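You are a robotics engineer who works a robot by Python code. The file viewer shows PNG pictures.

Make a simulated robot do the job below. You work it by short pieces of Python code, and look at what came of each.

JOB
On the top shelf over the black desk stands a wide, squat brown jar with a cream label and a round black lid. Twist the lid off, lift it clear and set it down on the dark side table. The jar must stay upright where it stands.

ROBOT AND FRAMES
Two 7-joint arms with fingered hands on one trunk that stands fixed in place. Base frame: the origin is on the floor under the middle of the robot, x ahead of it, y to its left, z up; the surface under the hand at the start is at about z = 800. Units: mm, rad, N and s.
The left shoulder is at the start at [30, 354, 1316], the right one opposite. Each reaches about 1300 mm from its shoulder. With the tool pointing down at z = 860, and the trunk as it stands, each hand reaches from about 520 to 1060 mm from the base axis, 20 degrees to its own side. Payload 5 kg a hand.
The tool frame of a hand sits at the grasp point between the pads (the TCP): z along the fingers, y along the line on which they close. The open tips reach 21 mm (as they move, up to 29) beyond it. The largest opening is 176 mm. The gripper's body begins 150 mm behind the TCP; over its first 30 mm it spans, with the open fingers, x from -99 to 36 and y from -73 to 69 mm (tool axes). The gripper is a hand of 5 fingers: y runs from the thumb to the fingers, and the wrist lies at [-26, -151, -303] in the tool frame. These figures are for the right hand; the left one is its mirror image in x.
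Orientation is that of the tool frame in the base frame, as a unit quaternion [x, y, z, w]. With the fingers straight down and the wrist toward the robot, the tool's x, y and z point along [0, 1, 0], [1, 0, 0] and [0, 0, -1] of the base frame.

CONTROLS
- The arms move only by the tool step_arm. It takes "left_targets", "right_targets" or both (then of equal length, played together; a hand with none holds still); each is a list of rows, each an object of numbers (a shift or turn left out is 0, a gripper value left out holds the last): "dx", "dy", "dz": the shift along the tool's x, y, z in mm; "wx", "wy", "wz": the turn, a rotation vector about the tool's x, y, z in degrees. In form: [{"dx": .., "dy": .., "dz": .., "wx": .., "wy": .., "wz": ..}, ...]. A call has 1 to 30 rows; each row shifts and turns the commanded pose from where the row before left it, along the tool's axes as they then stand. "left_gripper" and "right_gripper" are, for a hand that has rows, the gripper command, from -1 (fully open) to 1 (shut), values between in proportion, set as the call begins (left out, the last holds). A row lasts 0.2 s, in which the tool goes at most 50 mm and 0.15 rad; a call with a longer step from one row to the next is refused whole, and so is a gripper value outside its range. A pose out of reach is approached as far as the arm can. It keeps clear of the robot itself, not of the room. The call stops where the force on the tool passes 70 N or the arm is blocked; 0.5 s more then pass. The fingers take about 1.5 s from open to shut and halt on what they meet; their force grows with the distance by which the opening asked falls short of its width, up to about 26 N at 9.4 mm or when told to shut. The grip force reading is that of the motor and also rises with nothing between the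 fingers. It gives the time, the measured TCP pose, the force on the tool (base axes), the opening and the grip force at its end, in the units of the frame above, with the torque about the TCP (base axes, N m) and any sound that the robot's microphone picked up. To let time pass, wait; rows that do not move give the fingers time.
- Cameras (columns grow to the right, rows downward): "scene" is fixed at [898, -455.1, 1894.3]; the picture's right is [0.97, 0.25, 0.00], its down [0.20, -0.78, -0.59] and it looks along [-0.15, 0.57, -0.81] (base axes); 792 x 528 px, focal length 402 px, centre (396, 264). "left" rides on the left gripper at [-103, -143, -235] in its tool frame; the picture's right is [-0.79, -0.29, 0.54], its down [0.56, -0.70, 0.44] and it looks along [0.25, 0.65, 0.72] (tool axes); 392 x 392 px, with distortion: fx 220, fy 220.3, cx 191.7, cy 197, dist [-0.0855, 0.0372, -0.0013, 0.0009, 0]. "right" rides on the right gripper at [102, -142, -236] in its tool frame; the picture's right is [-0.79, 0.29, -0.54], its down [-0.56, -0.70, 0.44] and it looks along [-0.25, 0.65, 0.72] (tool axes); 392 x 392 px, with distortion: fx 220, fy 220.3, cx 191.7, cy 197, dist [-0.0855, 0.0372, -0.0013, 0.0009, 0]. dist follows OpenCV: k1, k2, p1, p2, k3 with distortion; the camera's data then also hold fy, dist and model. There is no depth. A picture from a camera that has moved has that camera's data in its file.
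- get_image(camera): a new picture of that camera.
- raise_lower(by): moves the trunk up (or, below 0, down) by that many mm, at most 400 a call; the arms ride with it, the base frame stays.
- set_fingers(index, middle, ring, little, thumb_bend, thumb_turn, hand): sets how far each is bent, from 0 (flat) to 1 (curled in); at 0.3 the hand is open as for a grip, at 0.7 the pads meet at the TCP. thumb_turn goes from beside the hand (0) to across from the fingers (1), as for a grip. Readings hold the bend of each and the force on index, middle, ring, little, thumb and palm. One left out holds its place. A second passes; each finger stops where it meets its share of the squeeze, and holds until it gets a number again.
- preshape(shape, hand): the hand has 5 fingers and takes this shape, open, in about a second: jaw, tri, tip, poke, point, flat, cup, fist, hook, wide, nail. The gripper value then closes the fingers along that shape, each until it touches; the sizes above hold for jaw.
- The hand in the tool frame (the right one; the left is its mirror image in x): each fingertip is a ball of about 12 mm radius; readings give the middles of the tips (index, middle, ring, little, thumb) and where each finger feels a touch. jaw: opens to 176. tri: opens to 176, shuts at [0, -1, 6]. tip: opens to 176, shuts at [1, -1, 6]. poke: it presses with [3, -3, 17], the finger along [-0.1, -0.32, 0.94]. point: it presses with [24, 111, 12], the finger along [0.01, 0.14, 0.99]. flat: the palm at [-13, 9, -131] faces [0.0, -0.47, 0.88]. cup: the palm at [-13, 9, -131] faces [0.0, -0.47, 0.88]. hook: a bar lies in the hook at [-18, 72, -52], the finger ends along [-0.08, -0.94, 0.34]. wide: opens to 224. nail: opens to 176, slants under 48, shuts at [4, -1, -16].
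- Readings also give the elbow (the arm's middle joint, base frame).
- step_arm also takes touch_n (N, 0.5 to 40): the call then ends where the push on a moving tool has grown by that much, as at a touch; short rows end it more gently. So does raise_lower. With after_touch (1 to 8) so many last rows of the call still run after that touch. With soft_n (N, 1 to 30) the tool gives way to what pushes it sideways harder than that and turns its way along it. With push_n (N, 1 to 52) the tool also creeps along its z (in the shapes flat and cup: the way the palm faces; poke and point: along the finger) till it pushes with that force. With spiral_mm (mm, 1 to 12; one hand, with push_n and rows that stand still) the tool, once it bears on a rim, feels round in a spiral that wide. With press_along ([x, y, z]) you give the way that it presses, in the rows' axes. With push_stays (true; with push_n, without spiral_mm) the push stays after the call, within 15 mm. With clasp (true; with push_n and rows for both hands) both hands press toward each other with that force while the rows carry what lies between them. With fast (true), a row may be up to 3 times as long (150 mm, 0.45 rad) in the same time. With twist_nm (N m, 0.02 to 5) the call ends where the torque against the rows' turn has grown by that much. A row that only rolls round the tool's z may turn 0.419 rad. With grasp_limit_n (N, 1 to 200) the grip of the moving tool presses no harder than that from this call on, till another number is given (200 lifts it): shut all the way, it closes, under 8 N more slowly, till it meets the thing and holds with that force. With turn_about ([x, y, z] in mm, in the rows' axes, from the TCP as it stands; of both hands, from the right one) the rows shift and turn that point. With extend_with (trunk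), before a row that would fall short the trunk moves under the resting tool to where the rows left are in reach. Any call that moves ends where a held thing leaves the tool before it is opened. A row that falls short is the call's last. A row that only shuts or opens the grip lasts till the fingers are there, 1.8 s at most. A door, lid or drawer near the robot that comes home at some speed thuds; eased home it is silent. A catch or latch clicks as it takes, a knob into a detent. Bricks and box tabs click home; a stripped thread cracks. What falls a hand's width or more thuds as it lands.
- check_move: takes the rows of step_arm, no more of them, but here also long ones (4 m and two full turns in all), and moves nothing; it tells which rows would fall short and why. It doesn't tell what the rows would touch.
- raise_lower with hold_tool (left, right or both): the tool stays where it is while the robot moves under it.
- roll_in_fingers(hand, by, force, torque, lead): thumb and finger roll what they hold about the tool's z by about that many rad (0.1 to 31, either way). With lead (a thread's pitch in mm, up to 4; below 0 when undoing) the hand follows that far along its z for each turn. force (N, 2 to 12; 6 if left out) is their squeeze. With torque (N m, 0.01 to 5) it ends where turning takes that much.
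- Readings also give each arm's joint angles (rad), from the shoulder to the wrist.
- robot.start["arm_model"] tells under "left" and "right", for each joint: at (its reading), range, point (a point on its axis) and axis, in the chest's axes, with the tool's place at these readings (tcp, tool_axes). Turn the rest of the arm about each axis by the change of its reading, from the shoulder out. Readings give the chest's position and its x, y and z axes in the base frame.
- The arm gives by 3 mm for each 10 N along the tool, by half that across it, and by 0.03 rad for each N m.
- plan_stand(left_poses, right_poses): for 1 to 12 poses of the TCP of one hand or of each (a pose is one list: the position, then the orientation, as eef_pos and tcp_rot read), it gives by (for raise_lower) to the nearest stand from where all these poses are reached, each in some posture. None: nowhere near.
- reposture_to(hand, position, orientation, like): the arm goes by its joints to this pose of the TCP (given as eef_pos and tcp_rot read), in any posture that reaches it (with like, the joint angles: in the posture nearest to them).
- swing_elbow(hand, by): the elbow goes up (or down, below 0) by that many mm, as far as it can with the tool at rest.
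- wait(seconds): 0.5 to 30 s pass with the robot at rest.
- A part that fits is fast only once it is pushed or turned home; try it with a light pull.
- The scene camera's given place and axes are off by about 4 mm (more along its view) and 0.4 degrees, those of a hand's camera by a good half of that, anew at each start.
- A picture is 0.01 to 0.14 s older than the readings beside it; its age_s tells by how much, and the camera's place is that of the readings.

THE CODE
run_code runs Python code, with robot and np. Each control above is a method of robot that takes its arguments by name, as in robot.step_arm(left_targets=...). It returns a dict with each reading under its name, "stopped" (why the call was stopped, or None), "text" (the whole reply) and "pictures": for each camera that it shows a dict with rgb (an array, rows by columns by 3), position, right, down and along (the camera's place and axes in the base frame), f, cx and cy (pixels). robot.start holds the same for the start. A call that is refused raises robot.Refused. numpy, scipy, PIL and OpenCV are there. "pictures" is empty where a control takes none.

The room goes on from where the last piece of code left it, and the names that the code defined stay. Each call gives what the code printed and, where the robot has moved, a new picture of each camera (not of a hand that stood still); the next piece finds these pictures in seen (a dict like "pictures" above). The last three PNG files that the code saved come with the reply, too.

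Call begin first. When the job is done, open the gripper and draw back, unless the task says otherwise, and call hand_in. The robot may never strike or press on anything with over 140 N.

Request:
begin()

```text
The code runs in /workdir/runs/start0.
time_s: 0.0
left_eef_pos: [559.0, 572.5, 1289.4]
left_tcp_rot: [0.708, 0.707, 0.0, -0.002]
left_force: [0.6, 0.2, -0.9]
left_torque: [0.01, 0.03, -0.02]
left_finger_gap: 175.9
left_grip_force: 0.1
left_shape: jaw
left_bend: [0.3, 0.3, 0.3, 0.3, 0.3, 0.97]
left_finger forces: [0.1, 0.0, 0.0, 0.1, 0.1, 0.0]
left_fingertips: [[-10.8, 99.9, 5.8], [19.5, 99.8, 7.3], [48.7, 101.1, -0.6], [74.9, 97.9, -31.8], [0.3, -101.1, 3.5]]
left_joint angles: [1.028, 1.333, -0.188, 2.166, 1.464, -1.822, 0.641]
left_elbow: [151.7, 837.0, 1279.8]
right_eef_pos: [652.2, 119.7, 1365.2]
right_tcp_rot: [0.707, 0.707, -0.001, 0.001]
right_force: [0.0, 0.6, -0.5]
right_torque: [0.0, 0.01, 0.02]
right_finger_gap: 175.2
right_grip_force: 0.0
right_shape: jaw
right_bend: [0.3, 0.3, 0.3, 0.3, 0.3, 0.97]
right_finger forces: [0.0, 0.0, 0.0, 0.0, 0.0, 0.1]
right_fingertips: [[10.7, 100.1, 6.6], [-18.4, 100.4, 7.8], [-48.2, 100.8, 0.4], [-74.9, 98.9, -32.6], [0.0, -100.6, 4.3]]
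right_joint angles: [2.157, 0.082, -1.422, 1.581, -1.682, 1.712, -1.658]
right_elbow: [453.2, -357.0, 1583.2]
trunk travel left (down, up): [-475.0, 326.0]
chest position: [28.3, 0.2, 1316.8]
chest axes: [[0.9986, -0.0002, -0.0521], [0.0002, 1.0, -0.0002], [0.0521, 0.0002, 0.9986]]
at 0 s; pictures: scene, right, left
```

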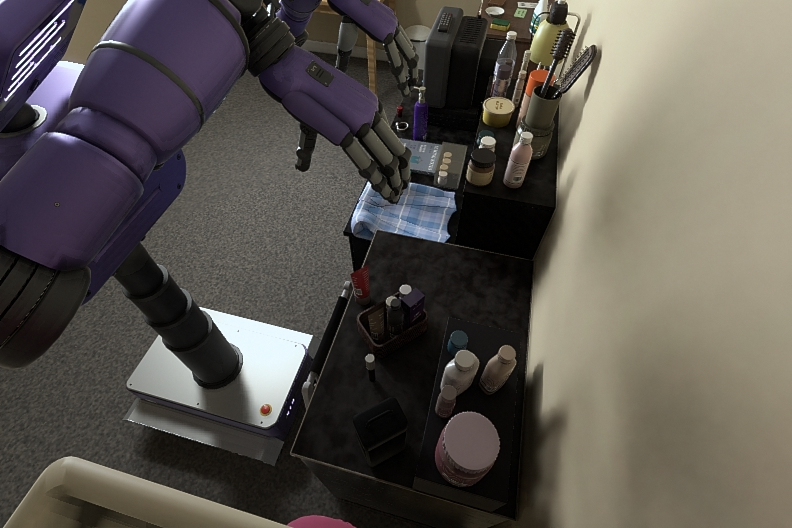

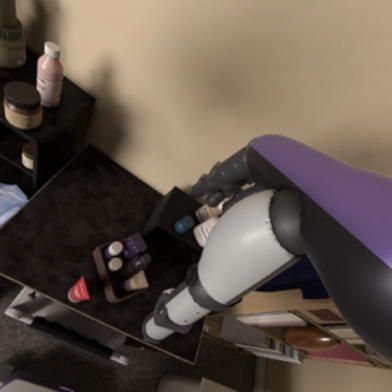

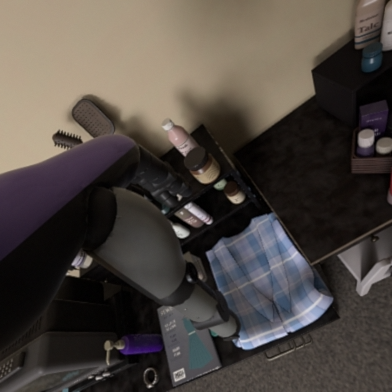

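```python
import numpy as np, cv2
from PIL import Image
s=robot.start
print(s.keys())
for k,v in s['pictures'].items():
    print(k,{a:b for a,b in v.items() if a!='rgb'})
print(s['arm_model'])
def crop(p,box,scale,name):
    im=Image.fromarray(np.asarray(p['rgb']).astype(np.uint8)).crop(box)
    im=im.resize((int(im.width*scale),int(im.height*scale)),Image.LANCZOS)
    im.save(name)
P0=s['pictures']
crop(P0['scene'],(400,0,620,260),4,'a.png')
crop(P0['right'],(0,0,200,200),4,'b.png')
crop(P0['left'],(120,80,300,260),5,'c.png')
```

```text
dict_keys(['stopped', 'text', 'time_s', 'left_eef_pos', 'left_tcp_rot', 'left_force', 'left_torque', 'left_finger_gap', 'left_grip_force', 'left_shape', 'left_bend', 'left_finger forces', 'left_fingertips', 'left_joint angles', 'left_elbow', 'right_eef_pos', 'right_tcp_rot', 'right_force', 'right_torque', 'right_finger_gap', 'right_grip_force', 'right_shape', 'right_bend', 'right_finger forces', 'right_fingertips', 'right_joint angles', 'right_elbow', 'trunk travel left (down, up)', 'chest position', 'chest axes', 'pictures', 'arm_model'])
scene {'position': array([ 898. , -455.1, 1894.3]), 'right': array([0.9686, 0.2486, 0.    ]), 'down': array([ 0.2005, -0.781 , -0.5914]), 'along': array([-0.147 ,  0.5728, -0.8064]), 'f': 402.3, 'cx': 396.0, 'cy': 264.0, 'age_s': 0.068}
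right {'position': array([ 509.9,  220.9, 1601. ]), 'right': array([ 0.2883, -0.7899,  0.5412]), 'down': array([-0.7021, -0.5587, -0.4414]), 'along': array([ 0.6511, -0.2526, -0.7157]), 'f': 220.0, 'cx': 191.7, 'cy': 197.0, 'fy': 220.3, 'dist': array([-0.0855,  0.0372, -0.0013,  0.0009,  0.    ]), 'model': 'radial', 'age_s': 0.02}
left {'position': array([ 417. ,  468.5, 1523.5]), 'right': array([-0.2906, -0.7882, -0.5425]), 'down': array([-0.7023,  0.5607, -0.4386]), 'along': array([ 0.6499,  0.2535, -0.7165]), 'f': 220.0, 'cx': 191.7, 'cy': 197.0, 'fy': 220.3, 'dist': array([-0.0855,  0.0372, -0.0013,  0.0009,  0.    ]), 'model': 'radial', 'age_s': 0.045}
{'left': {'at': [1.02835, 1.33291, -0.18919, 2.16665, 1.46468, -1.82282, 0.64019], 'range': [[-1.15192, 2.96706], [-0.40143, 2.56563], [-2.56563, 2.56563], [0.03491, 2.51327], [-2.86234, 2.86234], [-2.00713, 2.00713], [-3.00197, 3.00197]], 'point': [[1.1, 268.2, -0.1], [1.1, 353.9, -0.1], [31.6, 499.5, -17.9], [126.7, 837.4, -31.5], [209.2, 780.2, 82.6], [342.7, 597.8, 299.6], [378.5, 597.9, 257.8]], 'axis': [[0.0, -1.0, -0.0002], [0.5039, -0.0001, 0.8638], [-0.2036, -0.9718, 0.1186], [0.7297, -0.2314, -0.6434], [-0.426, 0.5822, -0.6925], [-0.4545, -0.7996, -0.3925], [-0.6513, -0.0023, 0.7588]], 'slides': [False, False, False, False, False, False, False], 'tcp': [512.3, 572.6, 7.0], 'tool_axes': [[0.0016, 1.0, 0.0044], [0.998, -0.0019, 0.0635], [0.0635, 0.0043, -0.998]]}, 'right': {'at': [2.15635, 0.08186, -1.42227, 1.58179, -1.6825, 1.7113, -1.65789], 'range': [[-1.15192, 2.96706], [-0.40143, 2.56563], [-2.56563, 2.56563], [0.03491, 2.51327], [-2.86234, 2.86234], [-2.00713, 2.00713], [-3.00197, 3.00197]], 'point': [[1.1, -268.6, -0.2], [1.1, -354.3, -0.2], [124.3, -366.6, 84.0], [411.1, -359.0, 286.8], [437.5, -216.1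, 331.4], [429.4, 93.0, 382.1], [465.4, 92.9, 340.5]], 'axis': [[0.0, -1.0, -0.0002], [0.5646, 0.0001, -0.8254], [0.8226, -0.0819, 0.5627], [-0.5684, -0.1476, 0.8094], [-0.0258, 0.9865, 0.1617], [-0.7539, 0.0871, -0.6512], [0.6536, -0.0008, -0.7568]], 'slides': [False, False, False, False, False, False, False], 'tcp': [600.0, 119.0, 90.2], 'tool_axes': [[0.0006, 1.0, -0.0005], [0.9978, -0.0006, 0.0665], [0.0665, -0.0006, -0.9978]]}}
at 0 s; pictures: a.png, b.png, c.png
```

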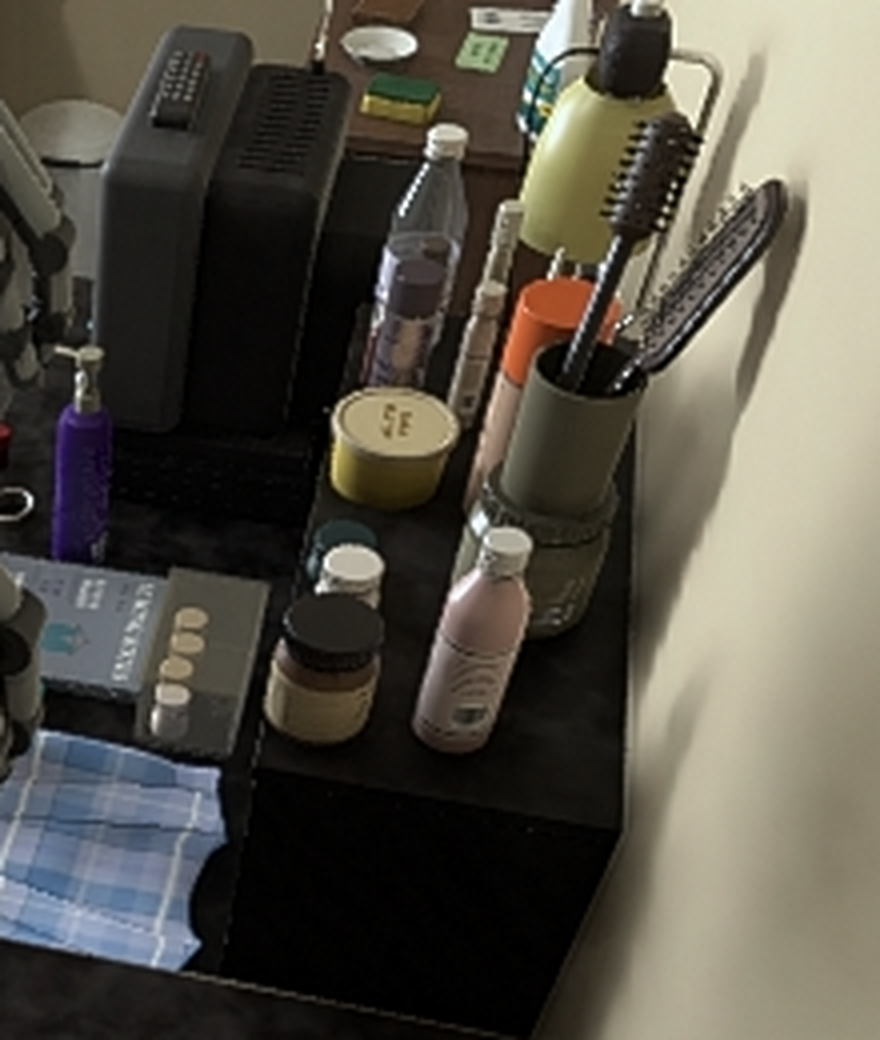

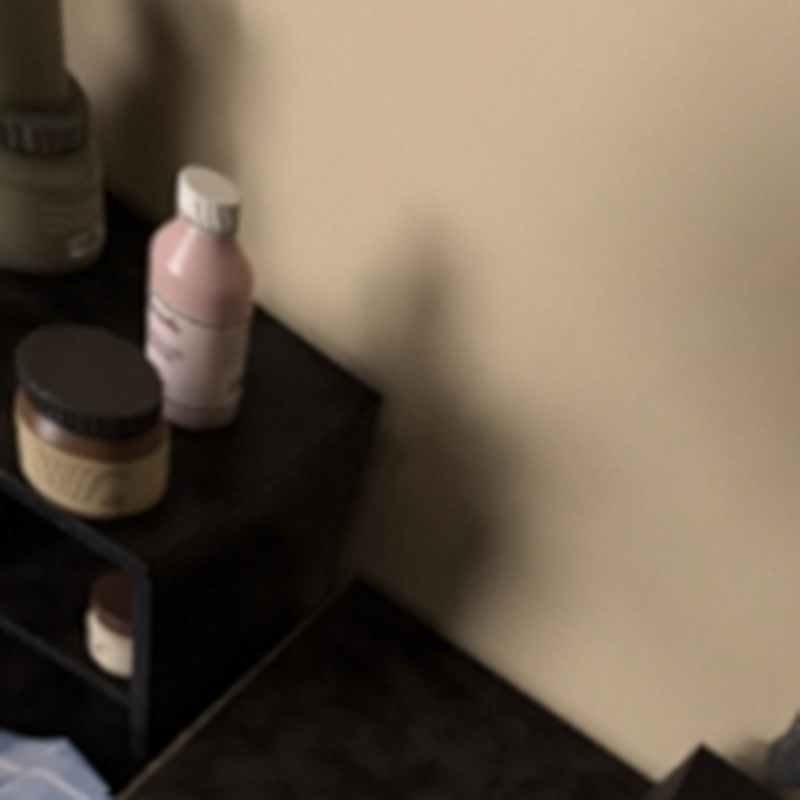

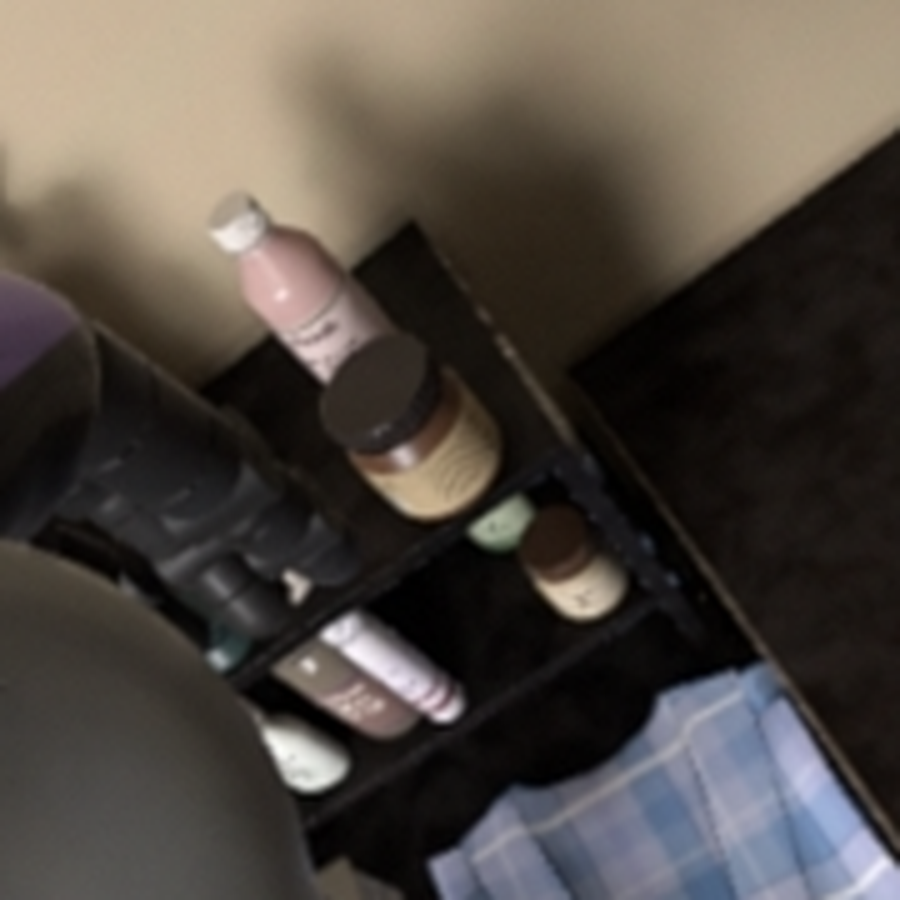

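```python
from scipy.spatial.transform import Rotation as Rot
np.set_printoptions(precision=3,suppress=True,linewidth=150)
def ray(p,u,v):
    fy=p.get('fy',p['f'])
    if 'dist' in p:
        K=np.array([[p['f'],0,p['cx']],[0,fy,p['cy']],[0,0,1.]])
        xy=cv2.undistortPointsIter(np.array([[[u,v]]],float),K,np.array(p['dist'],float),None,None,(3,50,1e-9))[0,0]
    else:
        xy=np.array([(u-p['cx'])/p['f'],(v-p['cy'])/fy])
    d=np.array(p['along'])+xy[0]*np.array(p['right'])+xy[1]*np.array(p['down'])
    return np.array(p['position'],float),d/np.linalg.norm(d)
def proj(p,X):
    X=np.atleast_2d(X)-np.array(p['position'])
    c=np.stack([X@p['right'],X@p['down'],X@p['along']],1)
    x=c[:,0]/c[:,2];y=c[:,1]/c[:,2]
    if 'dist' in p:
        k1,k2,p1,p2,k3=p['dist'];r2=x*x+y*y
        f=1+k1*r2+k2*r2*r2+k3*r2**3
        x,y=x*f+2*p1*x*y+p2*(r2+2*x*x),y*f+p1*(r2+2*y*y)+2*p2*x*y
    return np.stack([p['cx']+p['f']*x,p['cy']+p.get('fy',p['f'])*y],1)
def tri(*obs):
    A=np.zeros((3,3));b=np.zeros(3);R=[]
    for p,u,v in obs:
        o,d=ray(p,u,v);M=np.eye(3)-np.outer(d,d);A+=M;b+=M@o;R.append((o,M))
    X=np.linalg.solve(A,b)
    return X,[round(float(np.linalg.norm(M@(X-o))),1) for o,M in R]
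def onz(p,u,v,z):
    o,d=ray(p,u,v);return o+d*(z-o[2])/d[2]
S,Rr,L=P0['scene'],P0['right'],P0['left']
def sa(x,y):return (S,400+x/4-.5,y/4-.5)
def rb(x,y):return (Rr,x/4-.5,y/4-.5)
def lc(x,y):return (L,120+x/5-.5,80+y/5-.5)
print('lid',tri(sa(333,624),rb(89,371),lc(376,385)))
print('pink cap',tri(sa(508,543),rb(210,185),lc(232,209)))
print('shelf back corner',tri(sa(622,830),rb(383,399),lc(414,220)))
print('shelf front corner',tri(sa(252,766),rb(143,562),lc(566,452)))
print('table back left',tri((S,533,261),rb(358,577),lc(572,370)))
print('table front left',tri((S,377,231),(L,311,263)))
print('table front right',tri((S,291,454),(Rr,195,363)))
crop(S,(270,200,560,528),3,'a.png')
im=np.asarray(S['rgb']).astype(float)/255
Image.fromarray((im**0.5*255).astype(np.uint8)).resize((1584,1056),Image.LANCZOS).save('b.png')
```

```text
lid (array([ 907.08 ,  559.625, 1115.465]), [4.3, 6.2, 3.1])
pink cap (array([1014.319,  569.102, 1200.696]), [5.0, 6.3, 2.6])
shelf back corner (array([1149.42 ,  491.645, 1022.59 ]), [2.6, 2.7, 1.0])
shelf front corner (array([ 869.807,  495.432, 1019.473]), [3.5, 6.6, 3.2])
table back left (array([1148.887,  461.049,  791.544]), [3.3, 5.4, 2.3])
table front left (array([591.04 , 460.504, 783.787]), [0.6, 0.6])
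table front right (array([ 589.204, -314.885,  797.612]), [0.6, 0.6])
at 0 s; pictures: a.png, b.png
```

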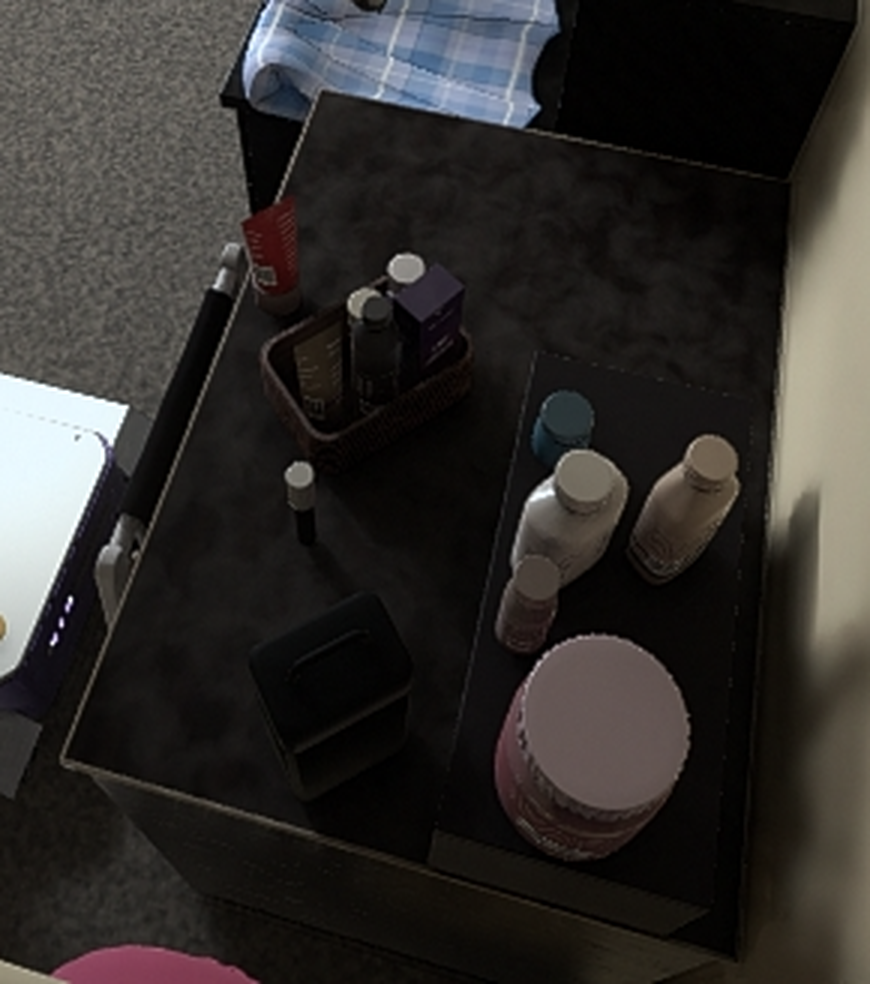

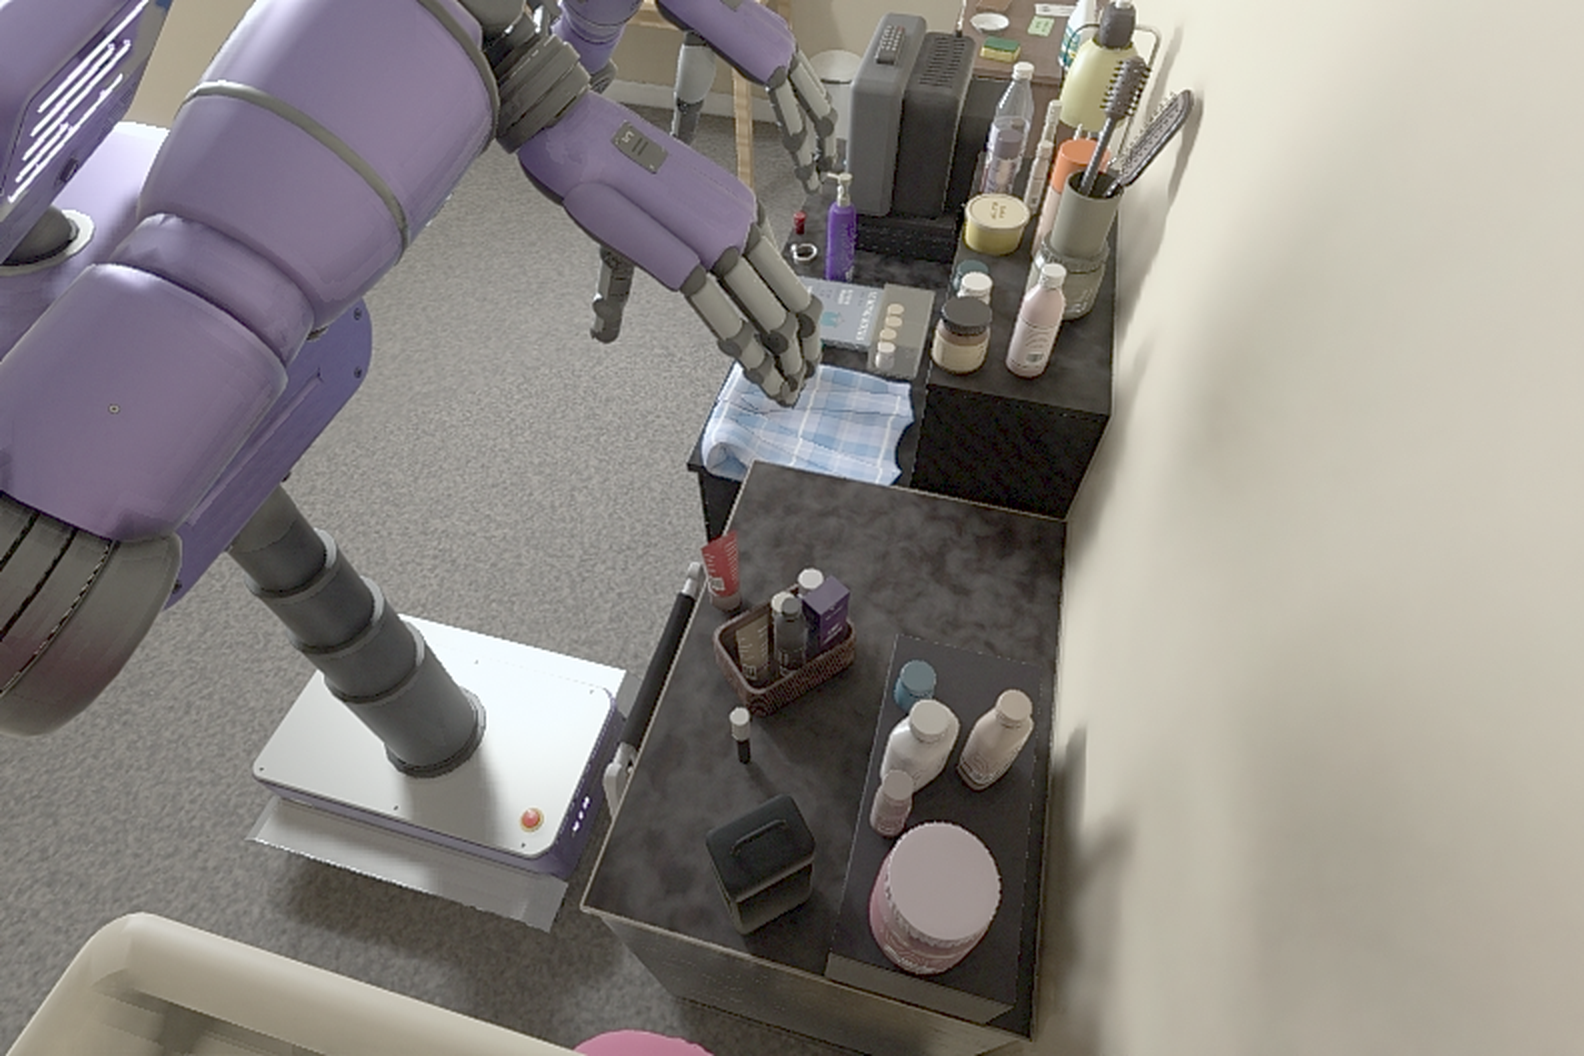

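```python
def quat(R): return Rot.from_matrix(R).as_quat().tolist()
def Rside(a,p=0,hand='right',flip=False):
    a=np.radians(a);p=np.radians(p)
    z=np.array([np.cos(a)*np.cos(p),np.sin(a)*np.cos(p),-np.sin(p)])
    up=np.array([np.cos(a)*np.sin(p),np.sin(a)*np.sin(p),np.cos(p)])
    x=up if (hand=='right')!=flip else -up
    return np.stack([x,np.cross(z,x),z],1)
def Rdown(a):
    a=np.radians(a);y=np.array([np.cos(a),np.sin(a),0]);z=np.array([0,0,-1.])
    return np.stack([np.cross(y,z),y,z],1)
J=np.array([907,560,1056.])
for a in [30,45,55,65,75,90]:
    for p in [0,20]:
        r=robot.plan_stand(right_poses=[list(J)+quat(Rside(a,p))])
        print('R side',a,p,r['text'] if isinstance(r,dict) else r)
for a in [0,20,40]:
    r=robot.plan_stand(right_poses=[list(J)+quat(Rside(a,0,flip=True))])
    print('R flip',a,r['text'] if isinstance(r,dict) else r)
for a in [0,45,90]:
    r=robot.plan_stand(right_poses=[[907,560,1110]+quat(Rdown(a))])
    print('R down',a,r['text'] if isinstance(r,dict) else r)
for a in [-90,-60,-30,0,30,60,90]:
    r=robot.plan_stand(left_poses=[[907,560,1110]+quat(Rdown(a))])
    print('L down',a,r['text'] if isinstance(r,dict) else r)
```

```text
R side 30 0 by: None
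R side 30 20 by: None
R side 45 0 by: None
R side 45 20 by: None
R side 55 0 by: None
R side 55 20 by: None
R side 65 0 by: None
R side 65 20 by: None
R side 75 0 by: -300.0
R side 75 20 by: None
R side 90 0 by: -400.0
R side 90 20 by: None
R flip 0 by: None
R flip 20 by: -300.0
R flip 40 by: -400.0
R down 0 by: None
R down 45 by: None
R down 90 by: None
L down -90 by: None
L down -60 by: 0.0
L down -30 by: 0.0
L down 0 by: 0.0
L down 30 by: 0.0
L down 60 by: 0.0
L down 90 by: 0.0
at 0 s; pictures: scene
```

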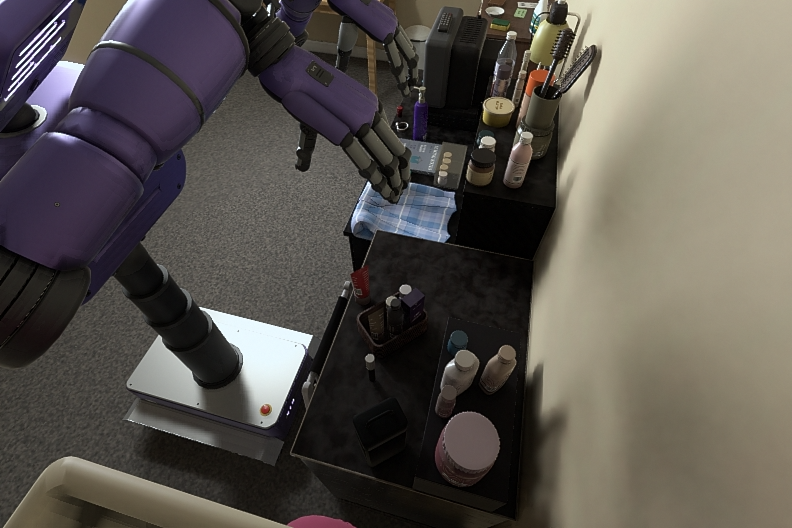

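```python
for p in [-15,-8,0,8,15]:
    out=[]
    for a in [55,60,65,70,75,80,85,90,100]:
        r=robot.plan_stand(right_poses=[list(J)+quat(Rside(a,p))])
        out.append((a,r['by']))
    print(p,out)
for p in [-10,0,10]:
    out=[]
    for a in [0,10,20,30,40,50]:
        r=robot.plan_stand(right_poses=[list(J+[0,0,10])+quat(Rside(a,p,flip=True))])
        out.append((a,r['by']))
    print('flip',p,out)
for a in [-60,-30,0,30,60,90,120]:
    r=robot.plan_stand(left_poses=[[907,560,1110]+quat(Rdown(a))],right_poses=[list(J)+quat(Rside(75,0))])
    print('both',a,r['text'])
```

```text
-15 [(55, None), (60, None), (65, None), (70, None), (75, None), (80, -400.0), (85, -400.0), (90, -400.0), (100, None)]
-8 [(55, None), (60, None), (65, None), (70, None), (75, -300.0), (80, -400.0), (85, -400.0), (90, -400.0), (100, None)]
0 [(55, None), (60, None), (65, None), (70, None), (75, -300.0), (80, -400.0), (85, -400.0), (90, -400.0), (100, None)]
8 [(55, None), (60, None), (65, None), (70, None), (75, -300.0), (80, -300.0), (85, -400.0), (90, -400.0), (100, None)]
15 [(55, None), (60, None), (65, None), (70, None), (75, None), (80, -300.0), (85, -300.0), (90, None), (100, None)]
flip -10 [(0, None), (10, None), (20, -300.0), (30, -400.0), (40, -400.0), (50, None)]
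flip 0 [(0, None), (10, None), (20, None), (30, -300.0), (40, -400.0), (50, None)]
flip 10 [(0, None), (10, None), (20, None), (30, None), (40, None), (50, None)]
both -60 by: None
both -30 by: -300.0
both 0 by: -300.0
both 30 by: -300.0
both 60 by: -300.0
both 90 by: -300.0
both 120 by: None
at 0 s; pictures: scene
```

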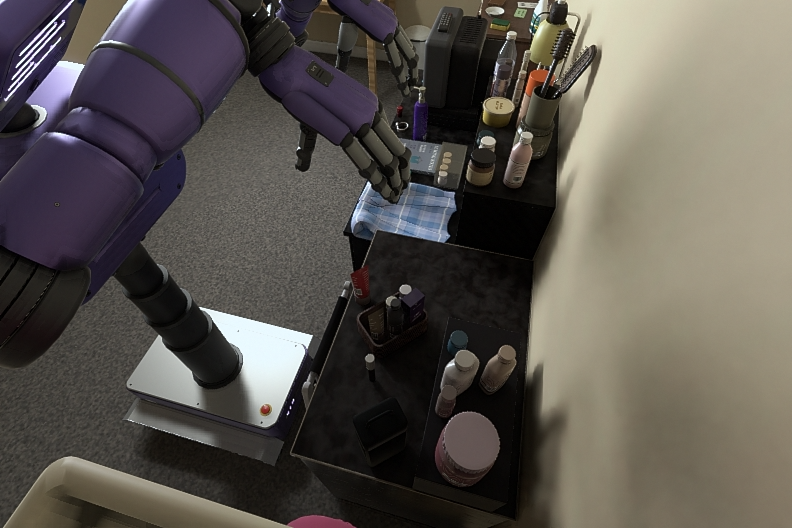

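```python
last=dict(robot.start)
def upd(r):
    global last
    last={**last,**{k:v for k,v in r.items()}}
    return r
def pose(h):
    return np.array(last[h+'_eef_pos'],float),Rot.from_quat(last[h+'_tcp_rot']).as_matrix()
def mkrows(p0,R0,p1,R1,step=30,astep=6,n=None):
    rv=Rot.from_matrix(R0.T@R1).as_rotvec()
    if n is None:
        n=int(max(1,np.ceil(np.linalg.norm(p1-p0)/step),np.ceil(np.degrees(np.linalg.norm(rv))/astep)))
    rows=[];R=R0.copy();dR=Rot.from_rotvec(rv/n).as_matrix()
    for i in range(n):
        d=R.T@((p1-p0)/n);w=np.degrees(rv/n)
        rows.append(dict(dx=float(d[0]),dy=float(d[1]),dz=float(d[2]),wx=float(w[0]),wy=float(w[1]),wz=float(w[2])))
        R=R@dR
    return rows
def show(r,h):
    print('stopped:',r.get('stopped'))
    for k in ['eef_pos','tcp_rot','force','torque','finger_gap','grip_force','finger forces','joint angles','elbow']:
        print(' ',h,k,r.get(h+'_'+k))
    print('  chest',r.get('chest position'),r.get('chest axes'))
def move(h,p1,R1=None,step=30,astep=6,quiet=False,**kw):
    p0,R0=pose(h)
    if R1 is None:R1=R0
    rows=mkrows(p0,R0,np.array(p1,float),R1,step,astep)
    r=upd(robot.step_arm(**{h+'_targets':rows},**kw))
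    if not quiet: show(r,h)
    return r
def chk(h,p1,R1=None,step=30,astep=6):
    p0,R0=pose(h)
    if R1 is None:R1=R0
    rows=mkrows(p0,R0,np.array(p1,float),R1,step,astep)
    print(robot.check_move(**{h+'_targets':rows})['text'])
chk('left',[740,740,1230],Rdown(0))
r=move('left',[740,740,1230],Rdown(0))
print(r['text'])
P1=r['pictures'];print(P1.keys())
def big(p,name,scale=3,g=0.7,box=None):
    im=np.asarray(p['rgb']).astype(float)/255
    im=Image.fromarray((im**g*255).astype(np.uint8))
    if box: im=im.crop(box)
    im.resize((int(im.width*scale),int(im.height*scale)),Image.LANCZOS).save(name)
big(P1['left'],'a.png')
```

```text
every row is in reach
left fingertips at the last pose, as now bent (base frame): [[838.0, 729.0, 1224.0], [838.0, 759.0, 1223.0], [839.0, 788.0, 1230.0], [836.0, 815.0, 1262.0], [637.0, 740.0, 1226.0]]
stopped: None
  left eef_pos [738.5, 738.5, 1230.3]
  left tcp_rot [0.708, 0.707, -0.003, -0.003]
  left force [-0.3, -1.2, 0.8]
  left torque [0.17, -0.16, 0.08]
  left finger_gap 175.9
  left grip_force 0.0
  left finger forces [0.0, 0.0, 0.0, 0.0, 0.0, 0.1]
  left joint angles [1.091, 1.204, -0.38, 1.623, 1.237, -1.632, 0.182]
  left elbow [212.9, 817.0, 1250.6]
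  chest [27.8, -0.1, 1317.1] [[0.9987, -0.0002, -0.0516], [0.0002, 1.0, 0.0001], [0.0516, -0.0001, 0.9987]]
time_s: 2.4
left_eef_pos: [738.5, 738.5, 1230.3]
left_tcp_rot: [0.708, 0.707, -0.003, -0.003]
left_force: [-0.3, -1.2, 0.8]
left_torque: [0.17, -0.16, 0.08]
left_finger_gap: 175.9
left_grip_force: 0.0
left_shape: jaw
left_bend: [0.3, 0.3, 0.3, 0.3, 0.3, 0.97]
left_finger forces: [0.0, 0.0, 0.0, 0.0, 0.0, 0.1]
left_fingertips: [[-10.8, 99.9, 5.8], [19.5, 99.8, 7.3], [48.7, 101.1, -0.6], [74.9, 97.9, -31.8], [0.3, -101.1, 3.5]]
left_joint angles: [1.091, 1.204, -0.38, 1.623, 1.237, -1.632, 0.182]
left_elbow: [212.9, 817.0, 1250.6]
right_eef_pos: [651.7, 117.5, 1366.1]
right_tcp_rot: [0.707, 0.707, -0.002, 0.0]
right_force: [-1.2, 0.0, 0.1]
right_torque: [0.0, -0.03, -0.01]
right_finger_gap: 175.2
right_grip_force: 0.0
right_shape: jaw
right_bend: [0.3, 0.3, 0.3, 0.3, 0.3, 0.97]
right_finger forces: [0.0, 0.0, 0.1, 0.0, 0.1, 0.0]
right_fingertips: [[10.7, 100.1, 6.6], [-18.4, 100.4, 7.8], [-48.2, 100.8, 0.4], [-74.9, 98.9, -32.6], [0.0, -100.6, 4.3]]
right_joint angles: [2.155, 0.084, -1.422, 1.583, -1.681, 1.712, -1.658]
right_elbow: [453.2, -357.0, 1583.2]
left joints allow a turn about the tool's z of: [1.396, -2.443]
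trunk travel left (down, up): [-475.0, 326.0]
chest position: [27.8, -0.1, 1317.1]
chest axes: [[0.9987, -0.0002, -0.0516], [0.0002, 1.0, 0.0001], [0.0516, -0.0001, 0.9987]]
dict_keys([])
Traceback (most recent call last):
  File "code5", line 45, in <module>
    big(P1['left'],'a.png')
        ~~^^^^^^^^
KeyError: 'left'
at 2 s; pictures: scene, left
```

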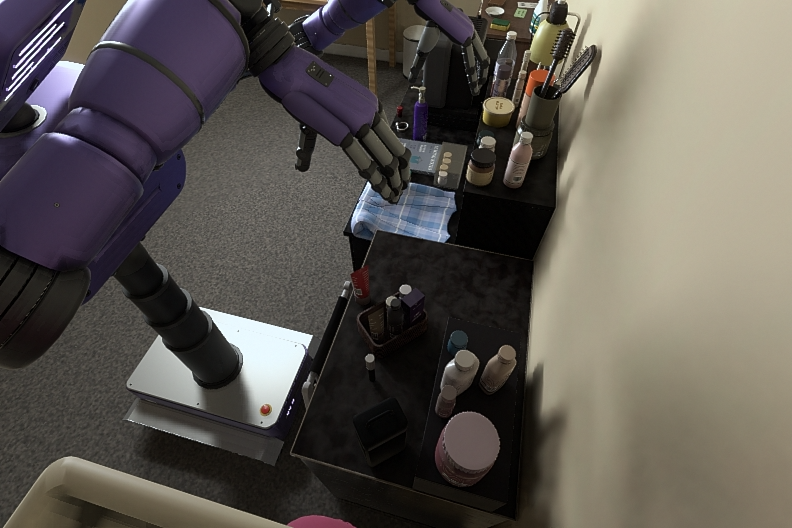

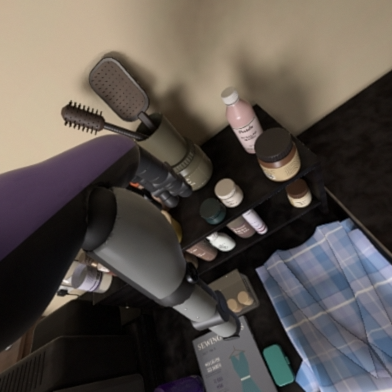

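```python
def big(p,name,scale=3,g=0.7,box=None):
    im=np.asarray(p['rgb']).astype(float)/255
    im=Image.fromarray((im**g*255).astype(np.uint8))
    if box: im=im.crop(box)
    im.resize((int(im.width*scale),int(im.height*scale)),Image.LANCZOS).save(name)
P1=dict(seen)
big(P1['left'],'a.png',5,0.7,(160,70,350,260))
chk('right',[720,200,1200],Rdown(45))
r=move('right',[720,200,1200],Rdown(45))
g=robot.get_image(camera='right');print(g.keys())
P2=g['pictures']
big(P2['right'],'b.png',3)
```

```text
every row is in reach
right fingertips at the last pose, as now bent (base frame): [[783.0, 280.0, 1196.0], [804.0, 259.0, 1195.0], [825.0, 239.0, 1202.0], [842.0, 218.0, 1234.0], [648.0, 130.0, 1197.0]]
stopped: None
  right eef_pos [719.9, 202.0, 1199.3]
  right tcp_rot [0.385, 0.923, 0.002, 0.002]
  right force [1.0, 0.1, 1.1]
  right torque [0.01, 0.01, 0.0]
  right finger_gap 175.3
  right grip_force 0.1
  right finger forces [0.0, 0.0, 0.0, 0.0, 0.1, 0.1]
  right joint angles [1.838, 0.105, -1.454, 1.522, -1.775, 1.208, -2.433]
  right elbow [515.7, -372.4, 1431.9]
  chest [28.4, 0.4, 1317.1] [[0.9986, -0.0002, -0.0521], [0.0002, 1.0, -0.0003], [0.0521, 0.0003, 0.9986]]
dict_keys(['stopped', 'text', 'taken', 'pictures'])
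at 5 s; pictures: scene, right, a.png, b.png
```

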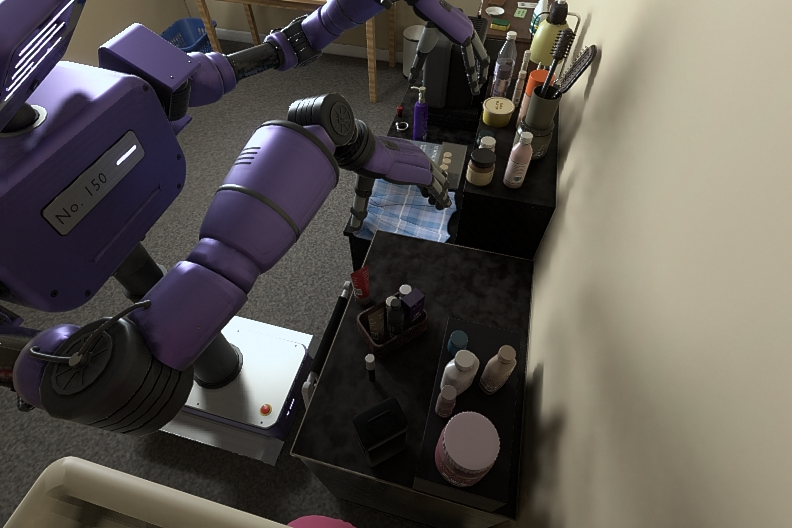

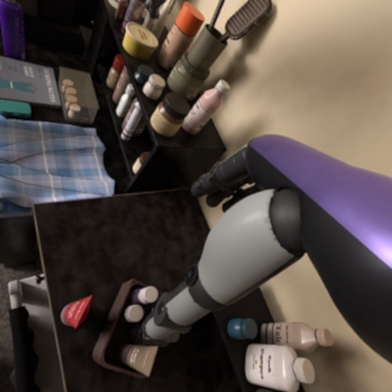

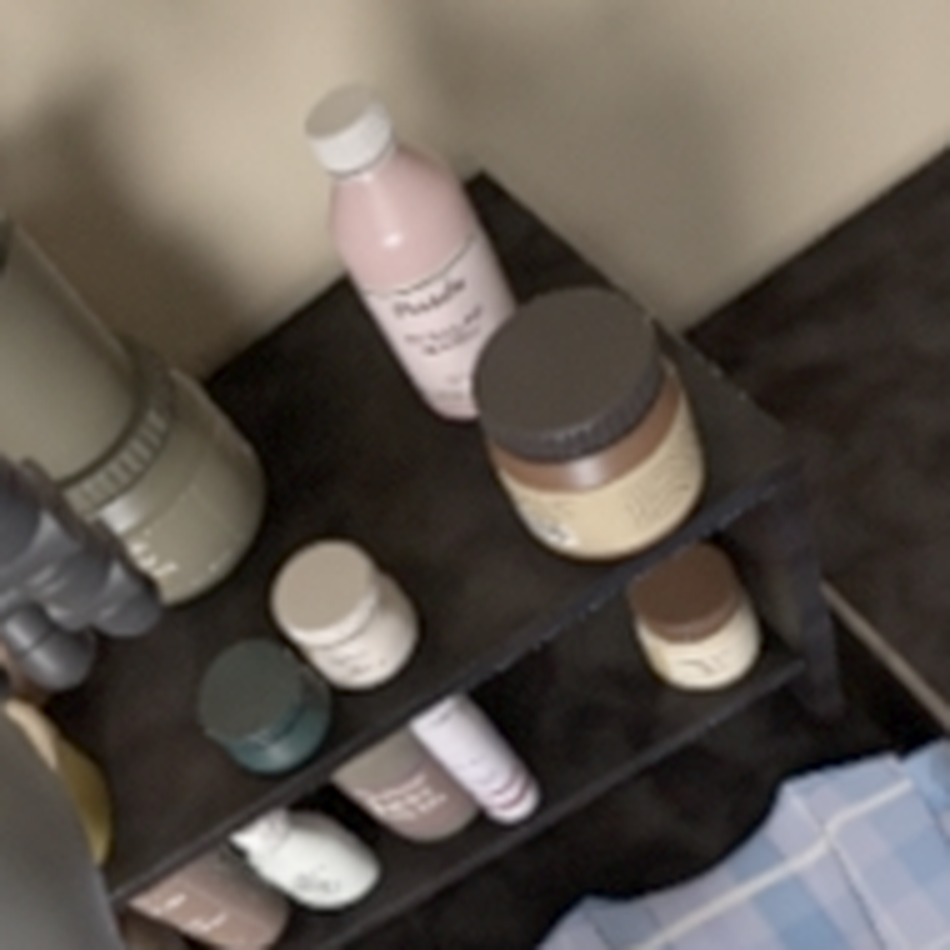

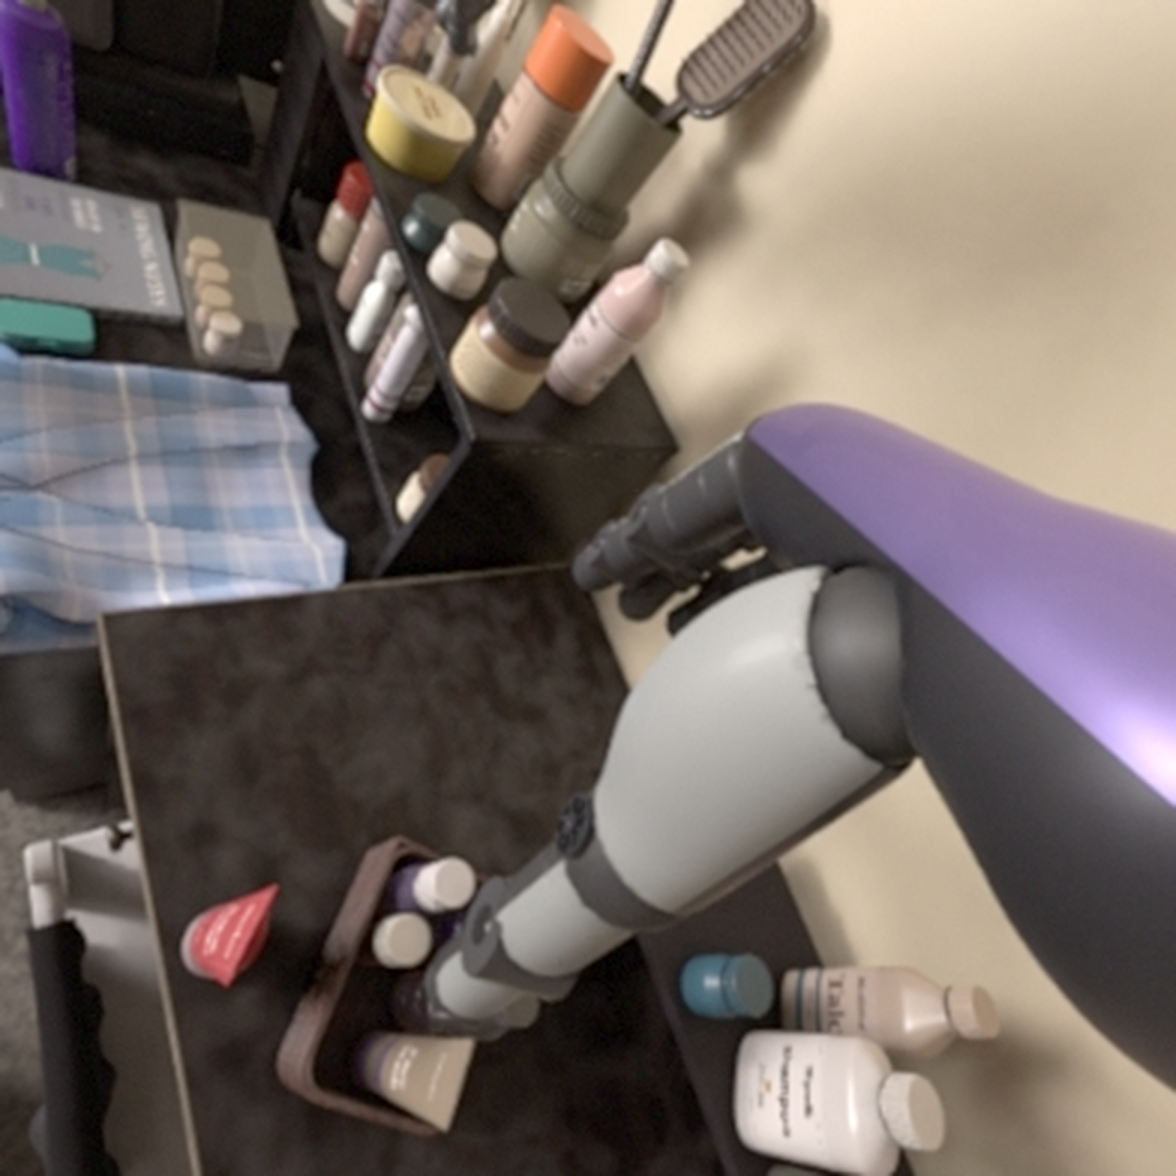

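```python
L1=P1['left'];R2=P2['right']
def la(x,y):return (L1,160+x/5-.5,70+y/5-.5)
def r2(x,y):return (R2,x/3-.5,y/3-.5)
print('lid',tri(sa(333,624),rb(89,371),lc(376,385),la(566,362),r2(535,308)))
print('lid hand cams',tri(rb(89,371),lc(376,385),la(566,362),r2(535,308)))
print('pink cap',tri(sa(508,543),rb(210,185),lc(232,209),la(343,115),r2(673,253)))
print('white cap',tri(sa(352,565),la(324,584),r2(472,242)))
print('teal cap',tri(sa(344,540),la(249,689),r2(435,210)))
print('shelf back corner',tri(sa(622,830),rb(383,399),lc(414,220),la(483,172),r2(678,447)))
print('shelf front corner',tri(sa(252,766),rb(143,562),lc(566,452),la(805,462),r2(470,437)))
print('table front left',tri((S,377,231),(L,311,263),r2(103,615)))
print('basket white cap',tri((S,405,289),(Rr,116,248),r2(450,882)))
print('basket cream cap',tri((S,391,300),(Rr,115,264),r2(402,940)))
print('tube top',tri((S,368,266),(Rr,83,276),r2(277,885)))
print('shampoo cap',tri((S,464,359),r2(920,1115)))
print('talc cap',tri((S,507,353),r2(980,1012)))
print('teal jar',tri((S,458,338),(Rr,187,222),r2(752,987)))
print('brush cup rim',tri(sa(590,372),r2(650,98)))
print('paddle top',tri(sa(775,190),(L1,103,58)))
def circ(c,r,z,n=72):
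    t=np.linspace(0,2*np.pi,n);return np.stack([c[0]+r*np.cos(t),c[1]+r*np.sin(t),np.full(n,z)],1)
def overlay(p,curves,center,half=40,scale=8,g=0.6):
    uv=proj(p,center)[0];x0=int(uv[0]-half);y0=int(uv[1]-half)
    im=np.asarray(p['rgb']).astype(float)/255
    im=Image.fromarray((im**g*255).astype(np.uint8)).crop((x0,y0,x0+2*half,y0+2*half)).resize((2*half*scale,2*half*scale),Image.LANCZOS)
    im=np.array(im)
    for c in curves:
        q=(proj(p,c)-[x0,y0]+.5)*scale
        for a in q: cv2.circle(im,(int(a[0]),int(a[1])),1,(0,255,0),-1)
    return im
c=(907,561)
cur=[circ(c,38,1115),circ(c,38,1096),circ(c,44,1080),circ(c,44,1022)]
ims=[overlay(p,cur,[907,561,1070],32,8) for p in [S,Rr,L,L1,R2]]
Image.fromarray(np.vstack([np.hstack(ims[:3]),np.hstack(ims[3:]+[ims[0]*0])])).save('a.png')
```

```text
lid (array([ 904.406,  558.369, 1119.601]), [7.4, 4.9, 2.2, 2.2, 5.6])
lid hand cams (array([ 897.522,  556.934, 1127.072]), [1.4, 2.7, 1.1, 0.5])
pink cap (array([1012.447,  569.568, 1202.158]), [6.8, 4.9, 3.2, 0.6, 4.8])
white cap (array([ 912.546,  690.301, 1076.618]), [5.6, 3.6, 6.2])
teal cap (array([ 900.566,  749.291, 1058.632]), [7.1, 4.0, 9.0])
shelf back corner (array([1147.95 ,  493.074, 1024.315]), [4.8, 0.9, 2.2, 1.3, 6.3])
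shelf front corner (array([ 866.881,  494.443, 1022.689]), [5.4, 6.6, 2.5, 3.1, 4.4])
table front left (array([589.065, 463.248, 785.827]), [3.9, 3.2, 6.4])
basket white cap (array([767.375, 150.434, 928.638]), [1.8, 1.7, 0.9])
basket cream cap (array([732.411, 123.997, 896.022]), [2.2, 1.2, 2.5])
tube top (array([646.791, 190.474, 946.085]), [1.4, 2.4, 3.0])
shampoo cap (array([ 950.062,  -98.231, 1106.83 ]), [1.8, 1.8])
talc cap (array([1031.399,  -74.169, 1130.537]), [1.1, 1.1])
teal jar (array([ 935.562,   -6.454, 1016.199]), [0.1, 2.1, 2.1])
brush cup rim (array([1053.42 ,  751.541, 1234.87 ]), [9.1, 9.1])
paddle top (array([1131.479,  730.499, 1376.949]), [0.4, 0.4])
at 5 s; pictures: a.png
```

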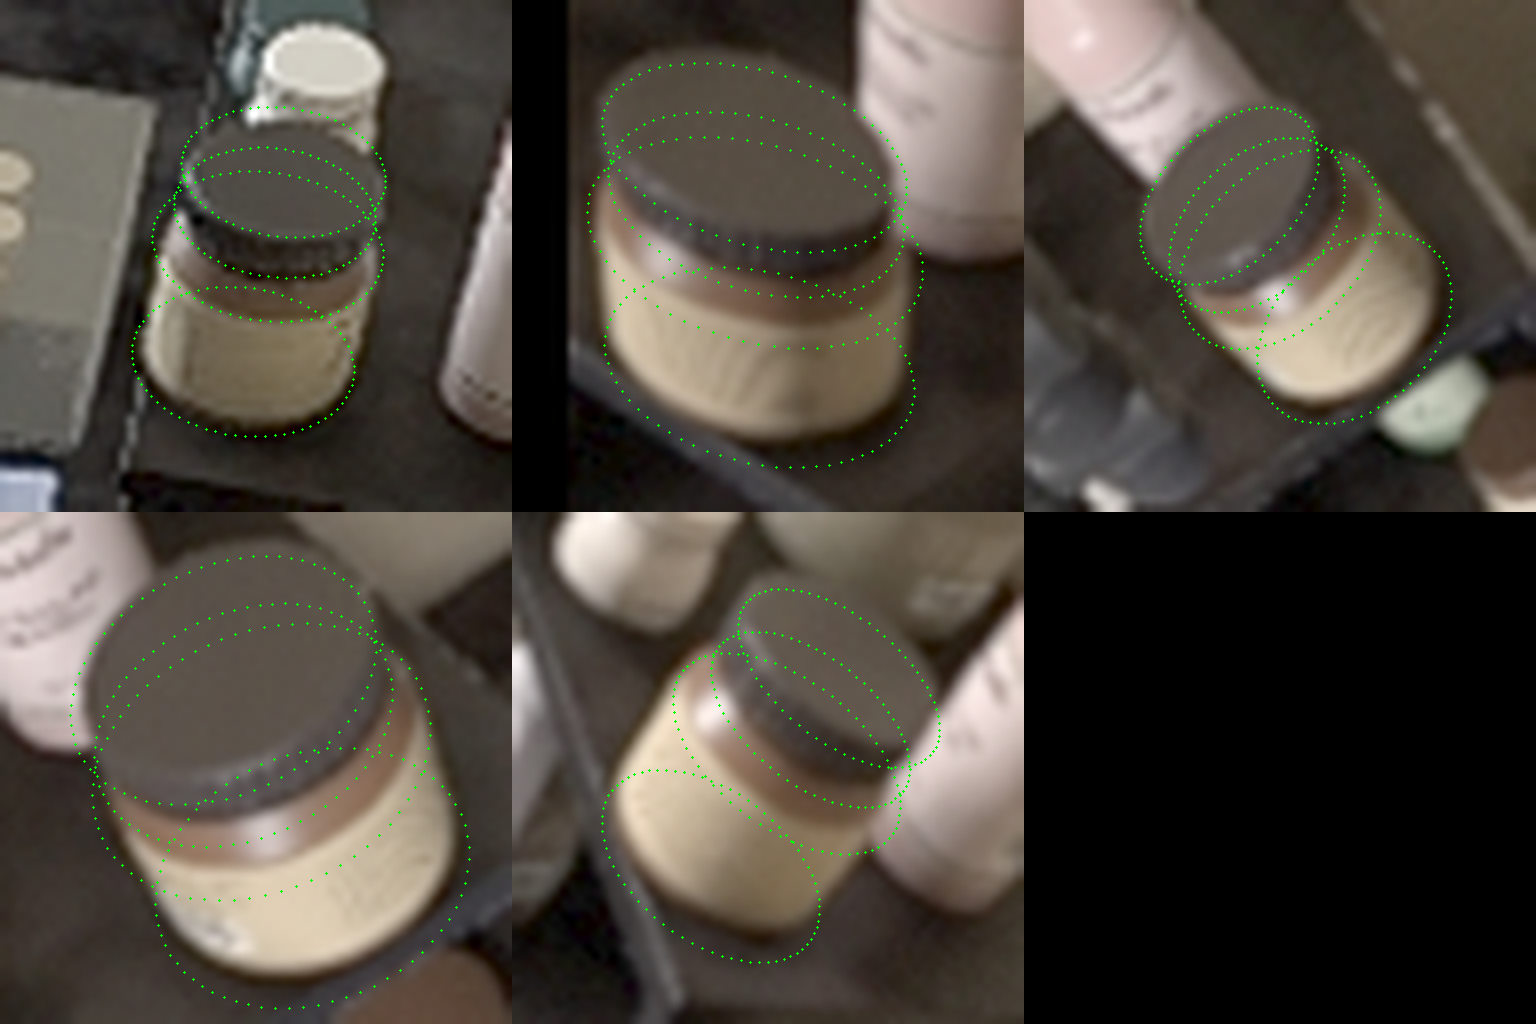

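```python
r=upd(robot.raise_lower(by=-150,hold_tool='both'))
print(r['text'])
```

```text
time_s: 8.3
left_eef_pos: [739.2, 739.5, 1229.2]
left_tcp_rot: [0.706, 0.708, 0.001, -0.002]
left_force: [0.4, 0.9, -0.9]
left_torque: [-0.04, 0.05, -0.01]
left_finger_gap: 175.9
left_grip_force: 0.0
left_shape: jaw
left_bend: [0.3, 0.3, 0.3, 0.3, 0.3, 0.97]
left_finger forces: [0.0, 0.0, 0.1, 0.0, 0.1, 0.0]
left_fingertips: [[-10.8, 99.9, 5.8], [19.5, 99.8, 7.3], [48.7, 101.1, -0.6], [74.9, 97.9, -31.8], [0.3, -101.1, 3.5]]
left_joint angles: [1.538, 1.08, -0.442, 1.482, 1.166, -1.899, 0.126]
left_elbow: [301.6, 789.2, 1162.9]
right_eef_pos: [719.5, 201.1, 1199.9]
right_tcp_rot: [0.385, 0.923, 0.002, 0.002]
right_force: [0.7, 1.0, -0.4]
right_torque: [-0.03, 0.03, 0.0]
right_finger_gap: 175.3
right_grip_force: 0.0
right_shape: jaw
right_bend: [0.3, 0.3, 0.3, 0.3, 0.3, 0.97]
right_finger forces: [0.0, 0.0, 0.1, 0.0, 0.1, 0.0]
right_fingertips: [[10.7, 100.1, 6.6], [-18.4, 100.4, 7.8], [-48.2, 100.8, 0.4], [-74.9, 98.9, -32.6], [0.0, -100.6, 4.3]]
right_joint angles: [2.056, 0.061, -1.323, 1.391, -1.637, 1.354, -2.519]
right_elbow: [515.1, -346.2, 1356.1]
trunk travel left (down, up): [-325.0, 476.0]
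chest position: [46.3, 0.7, 1169.2]
chest axes: [[0.9917, -0.0002, -0.1288], [0.0002, 1.0, -0.0003], [0.1288, 0.0002, 0.9917]]
at 8 s; pictures: scene
```

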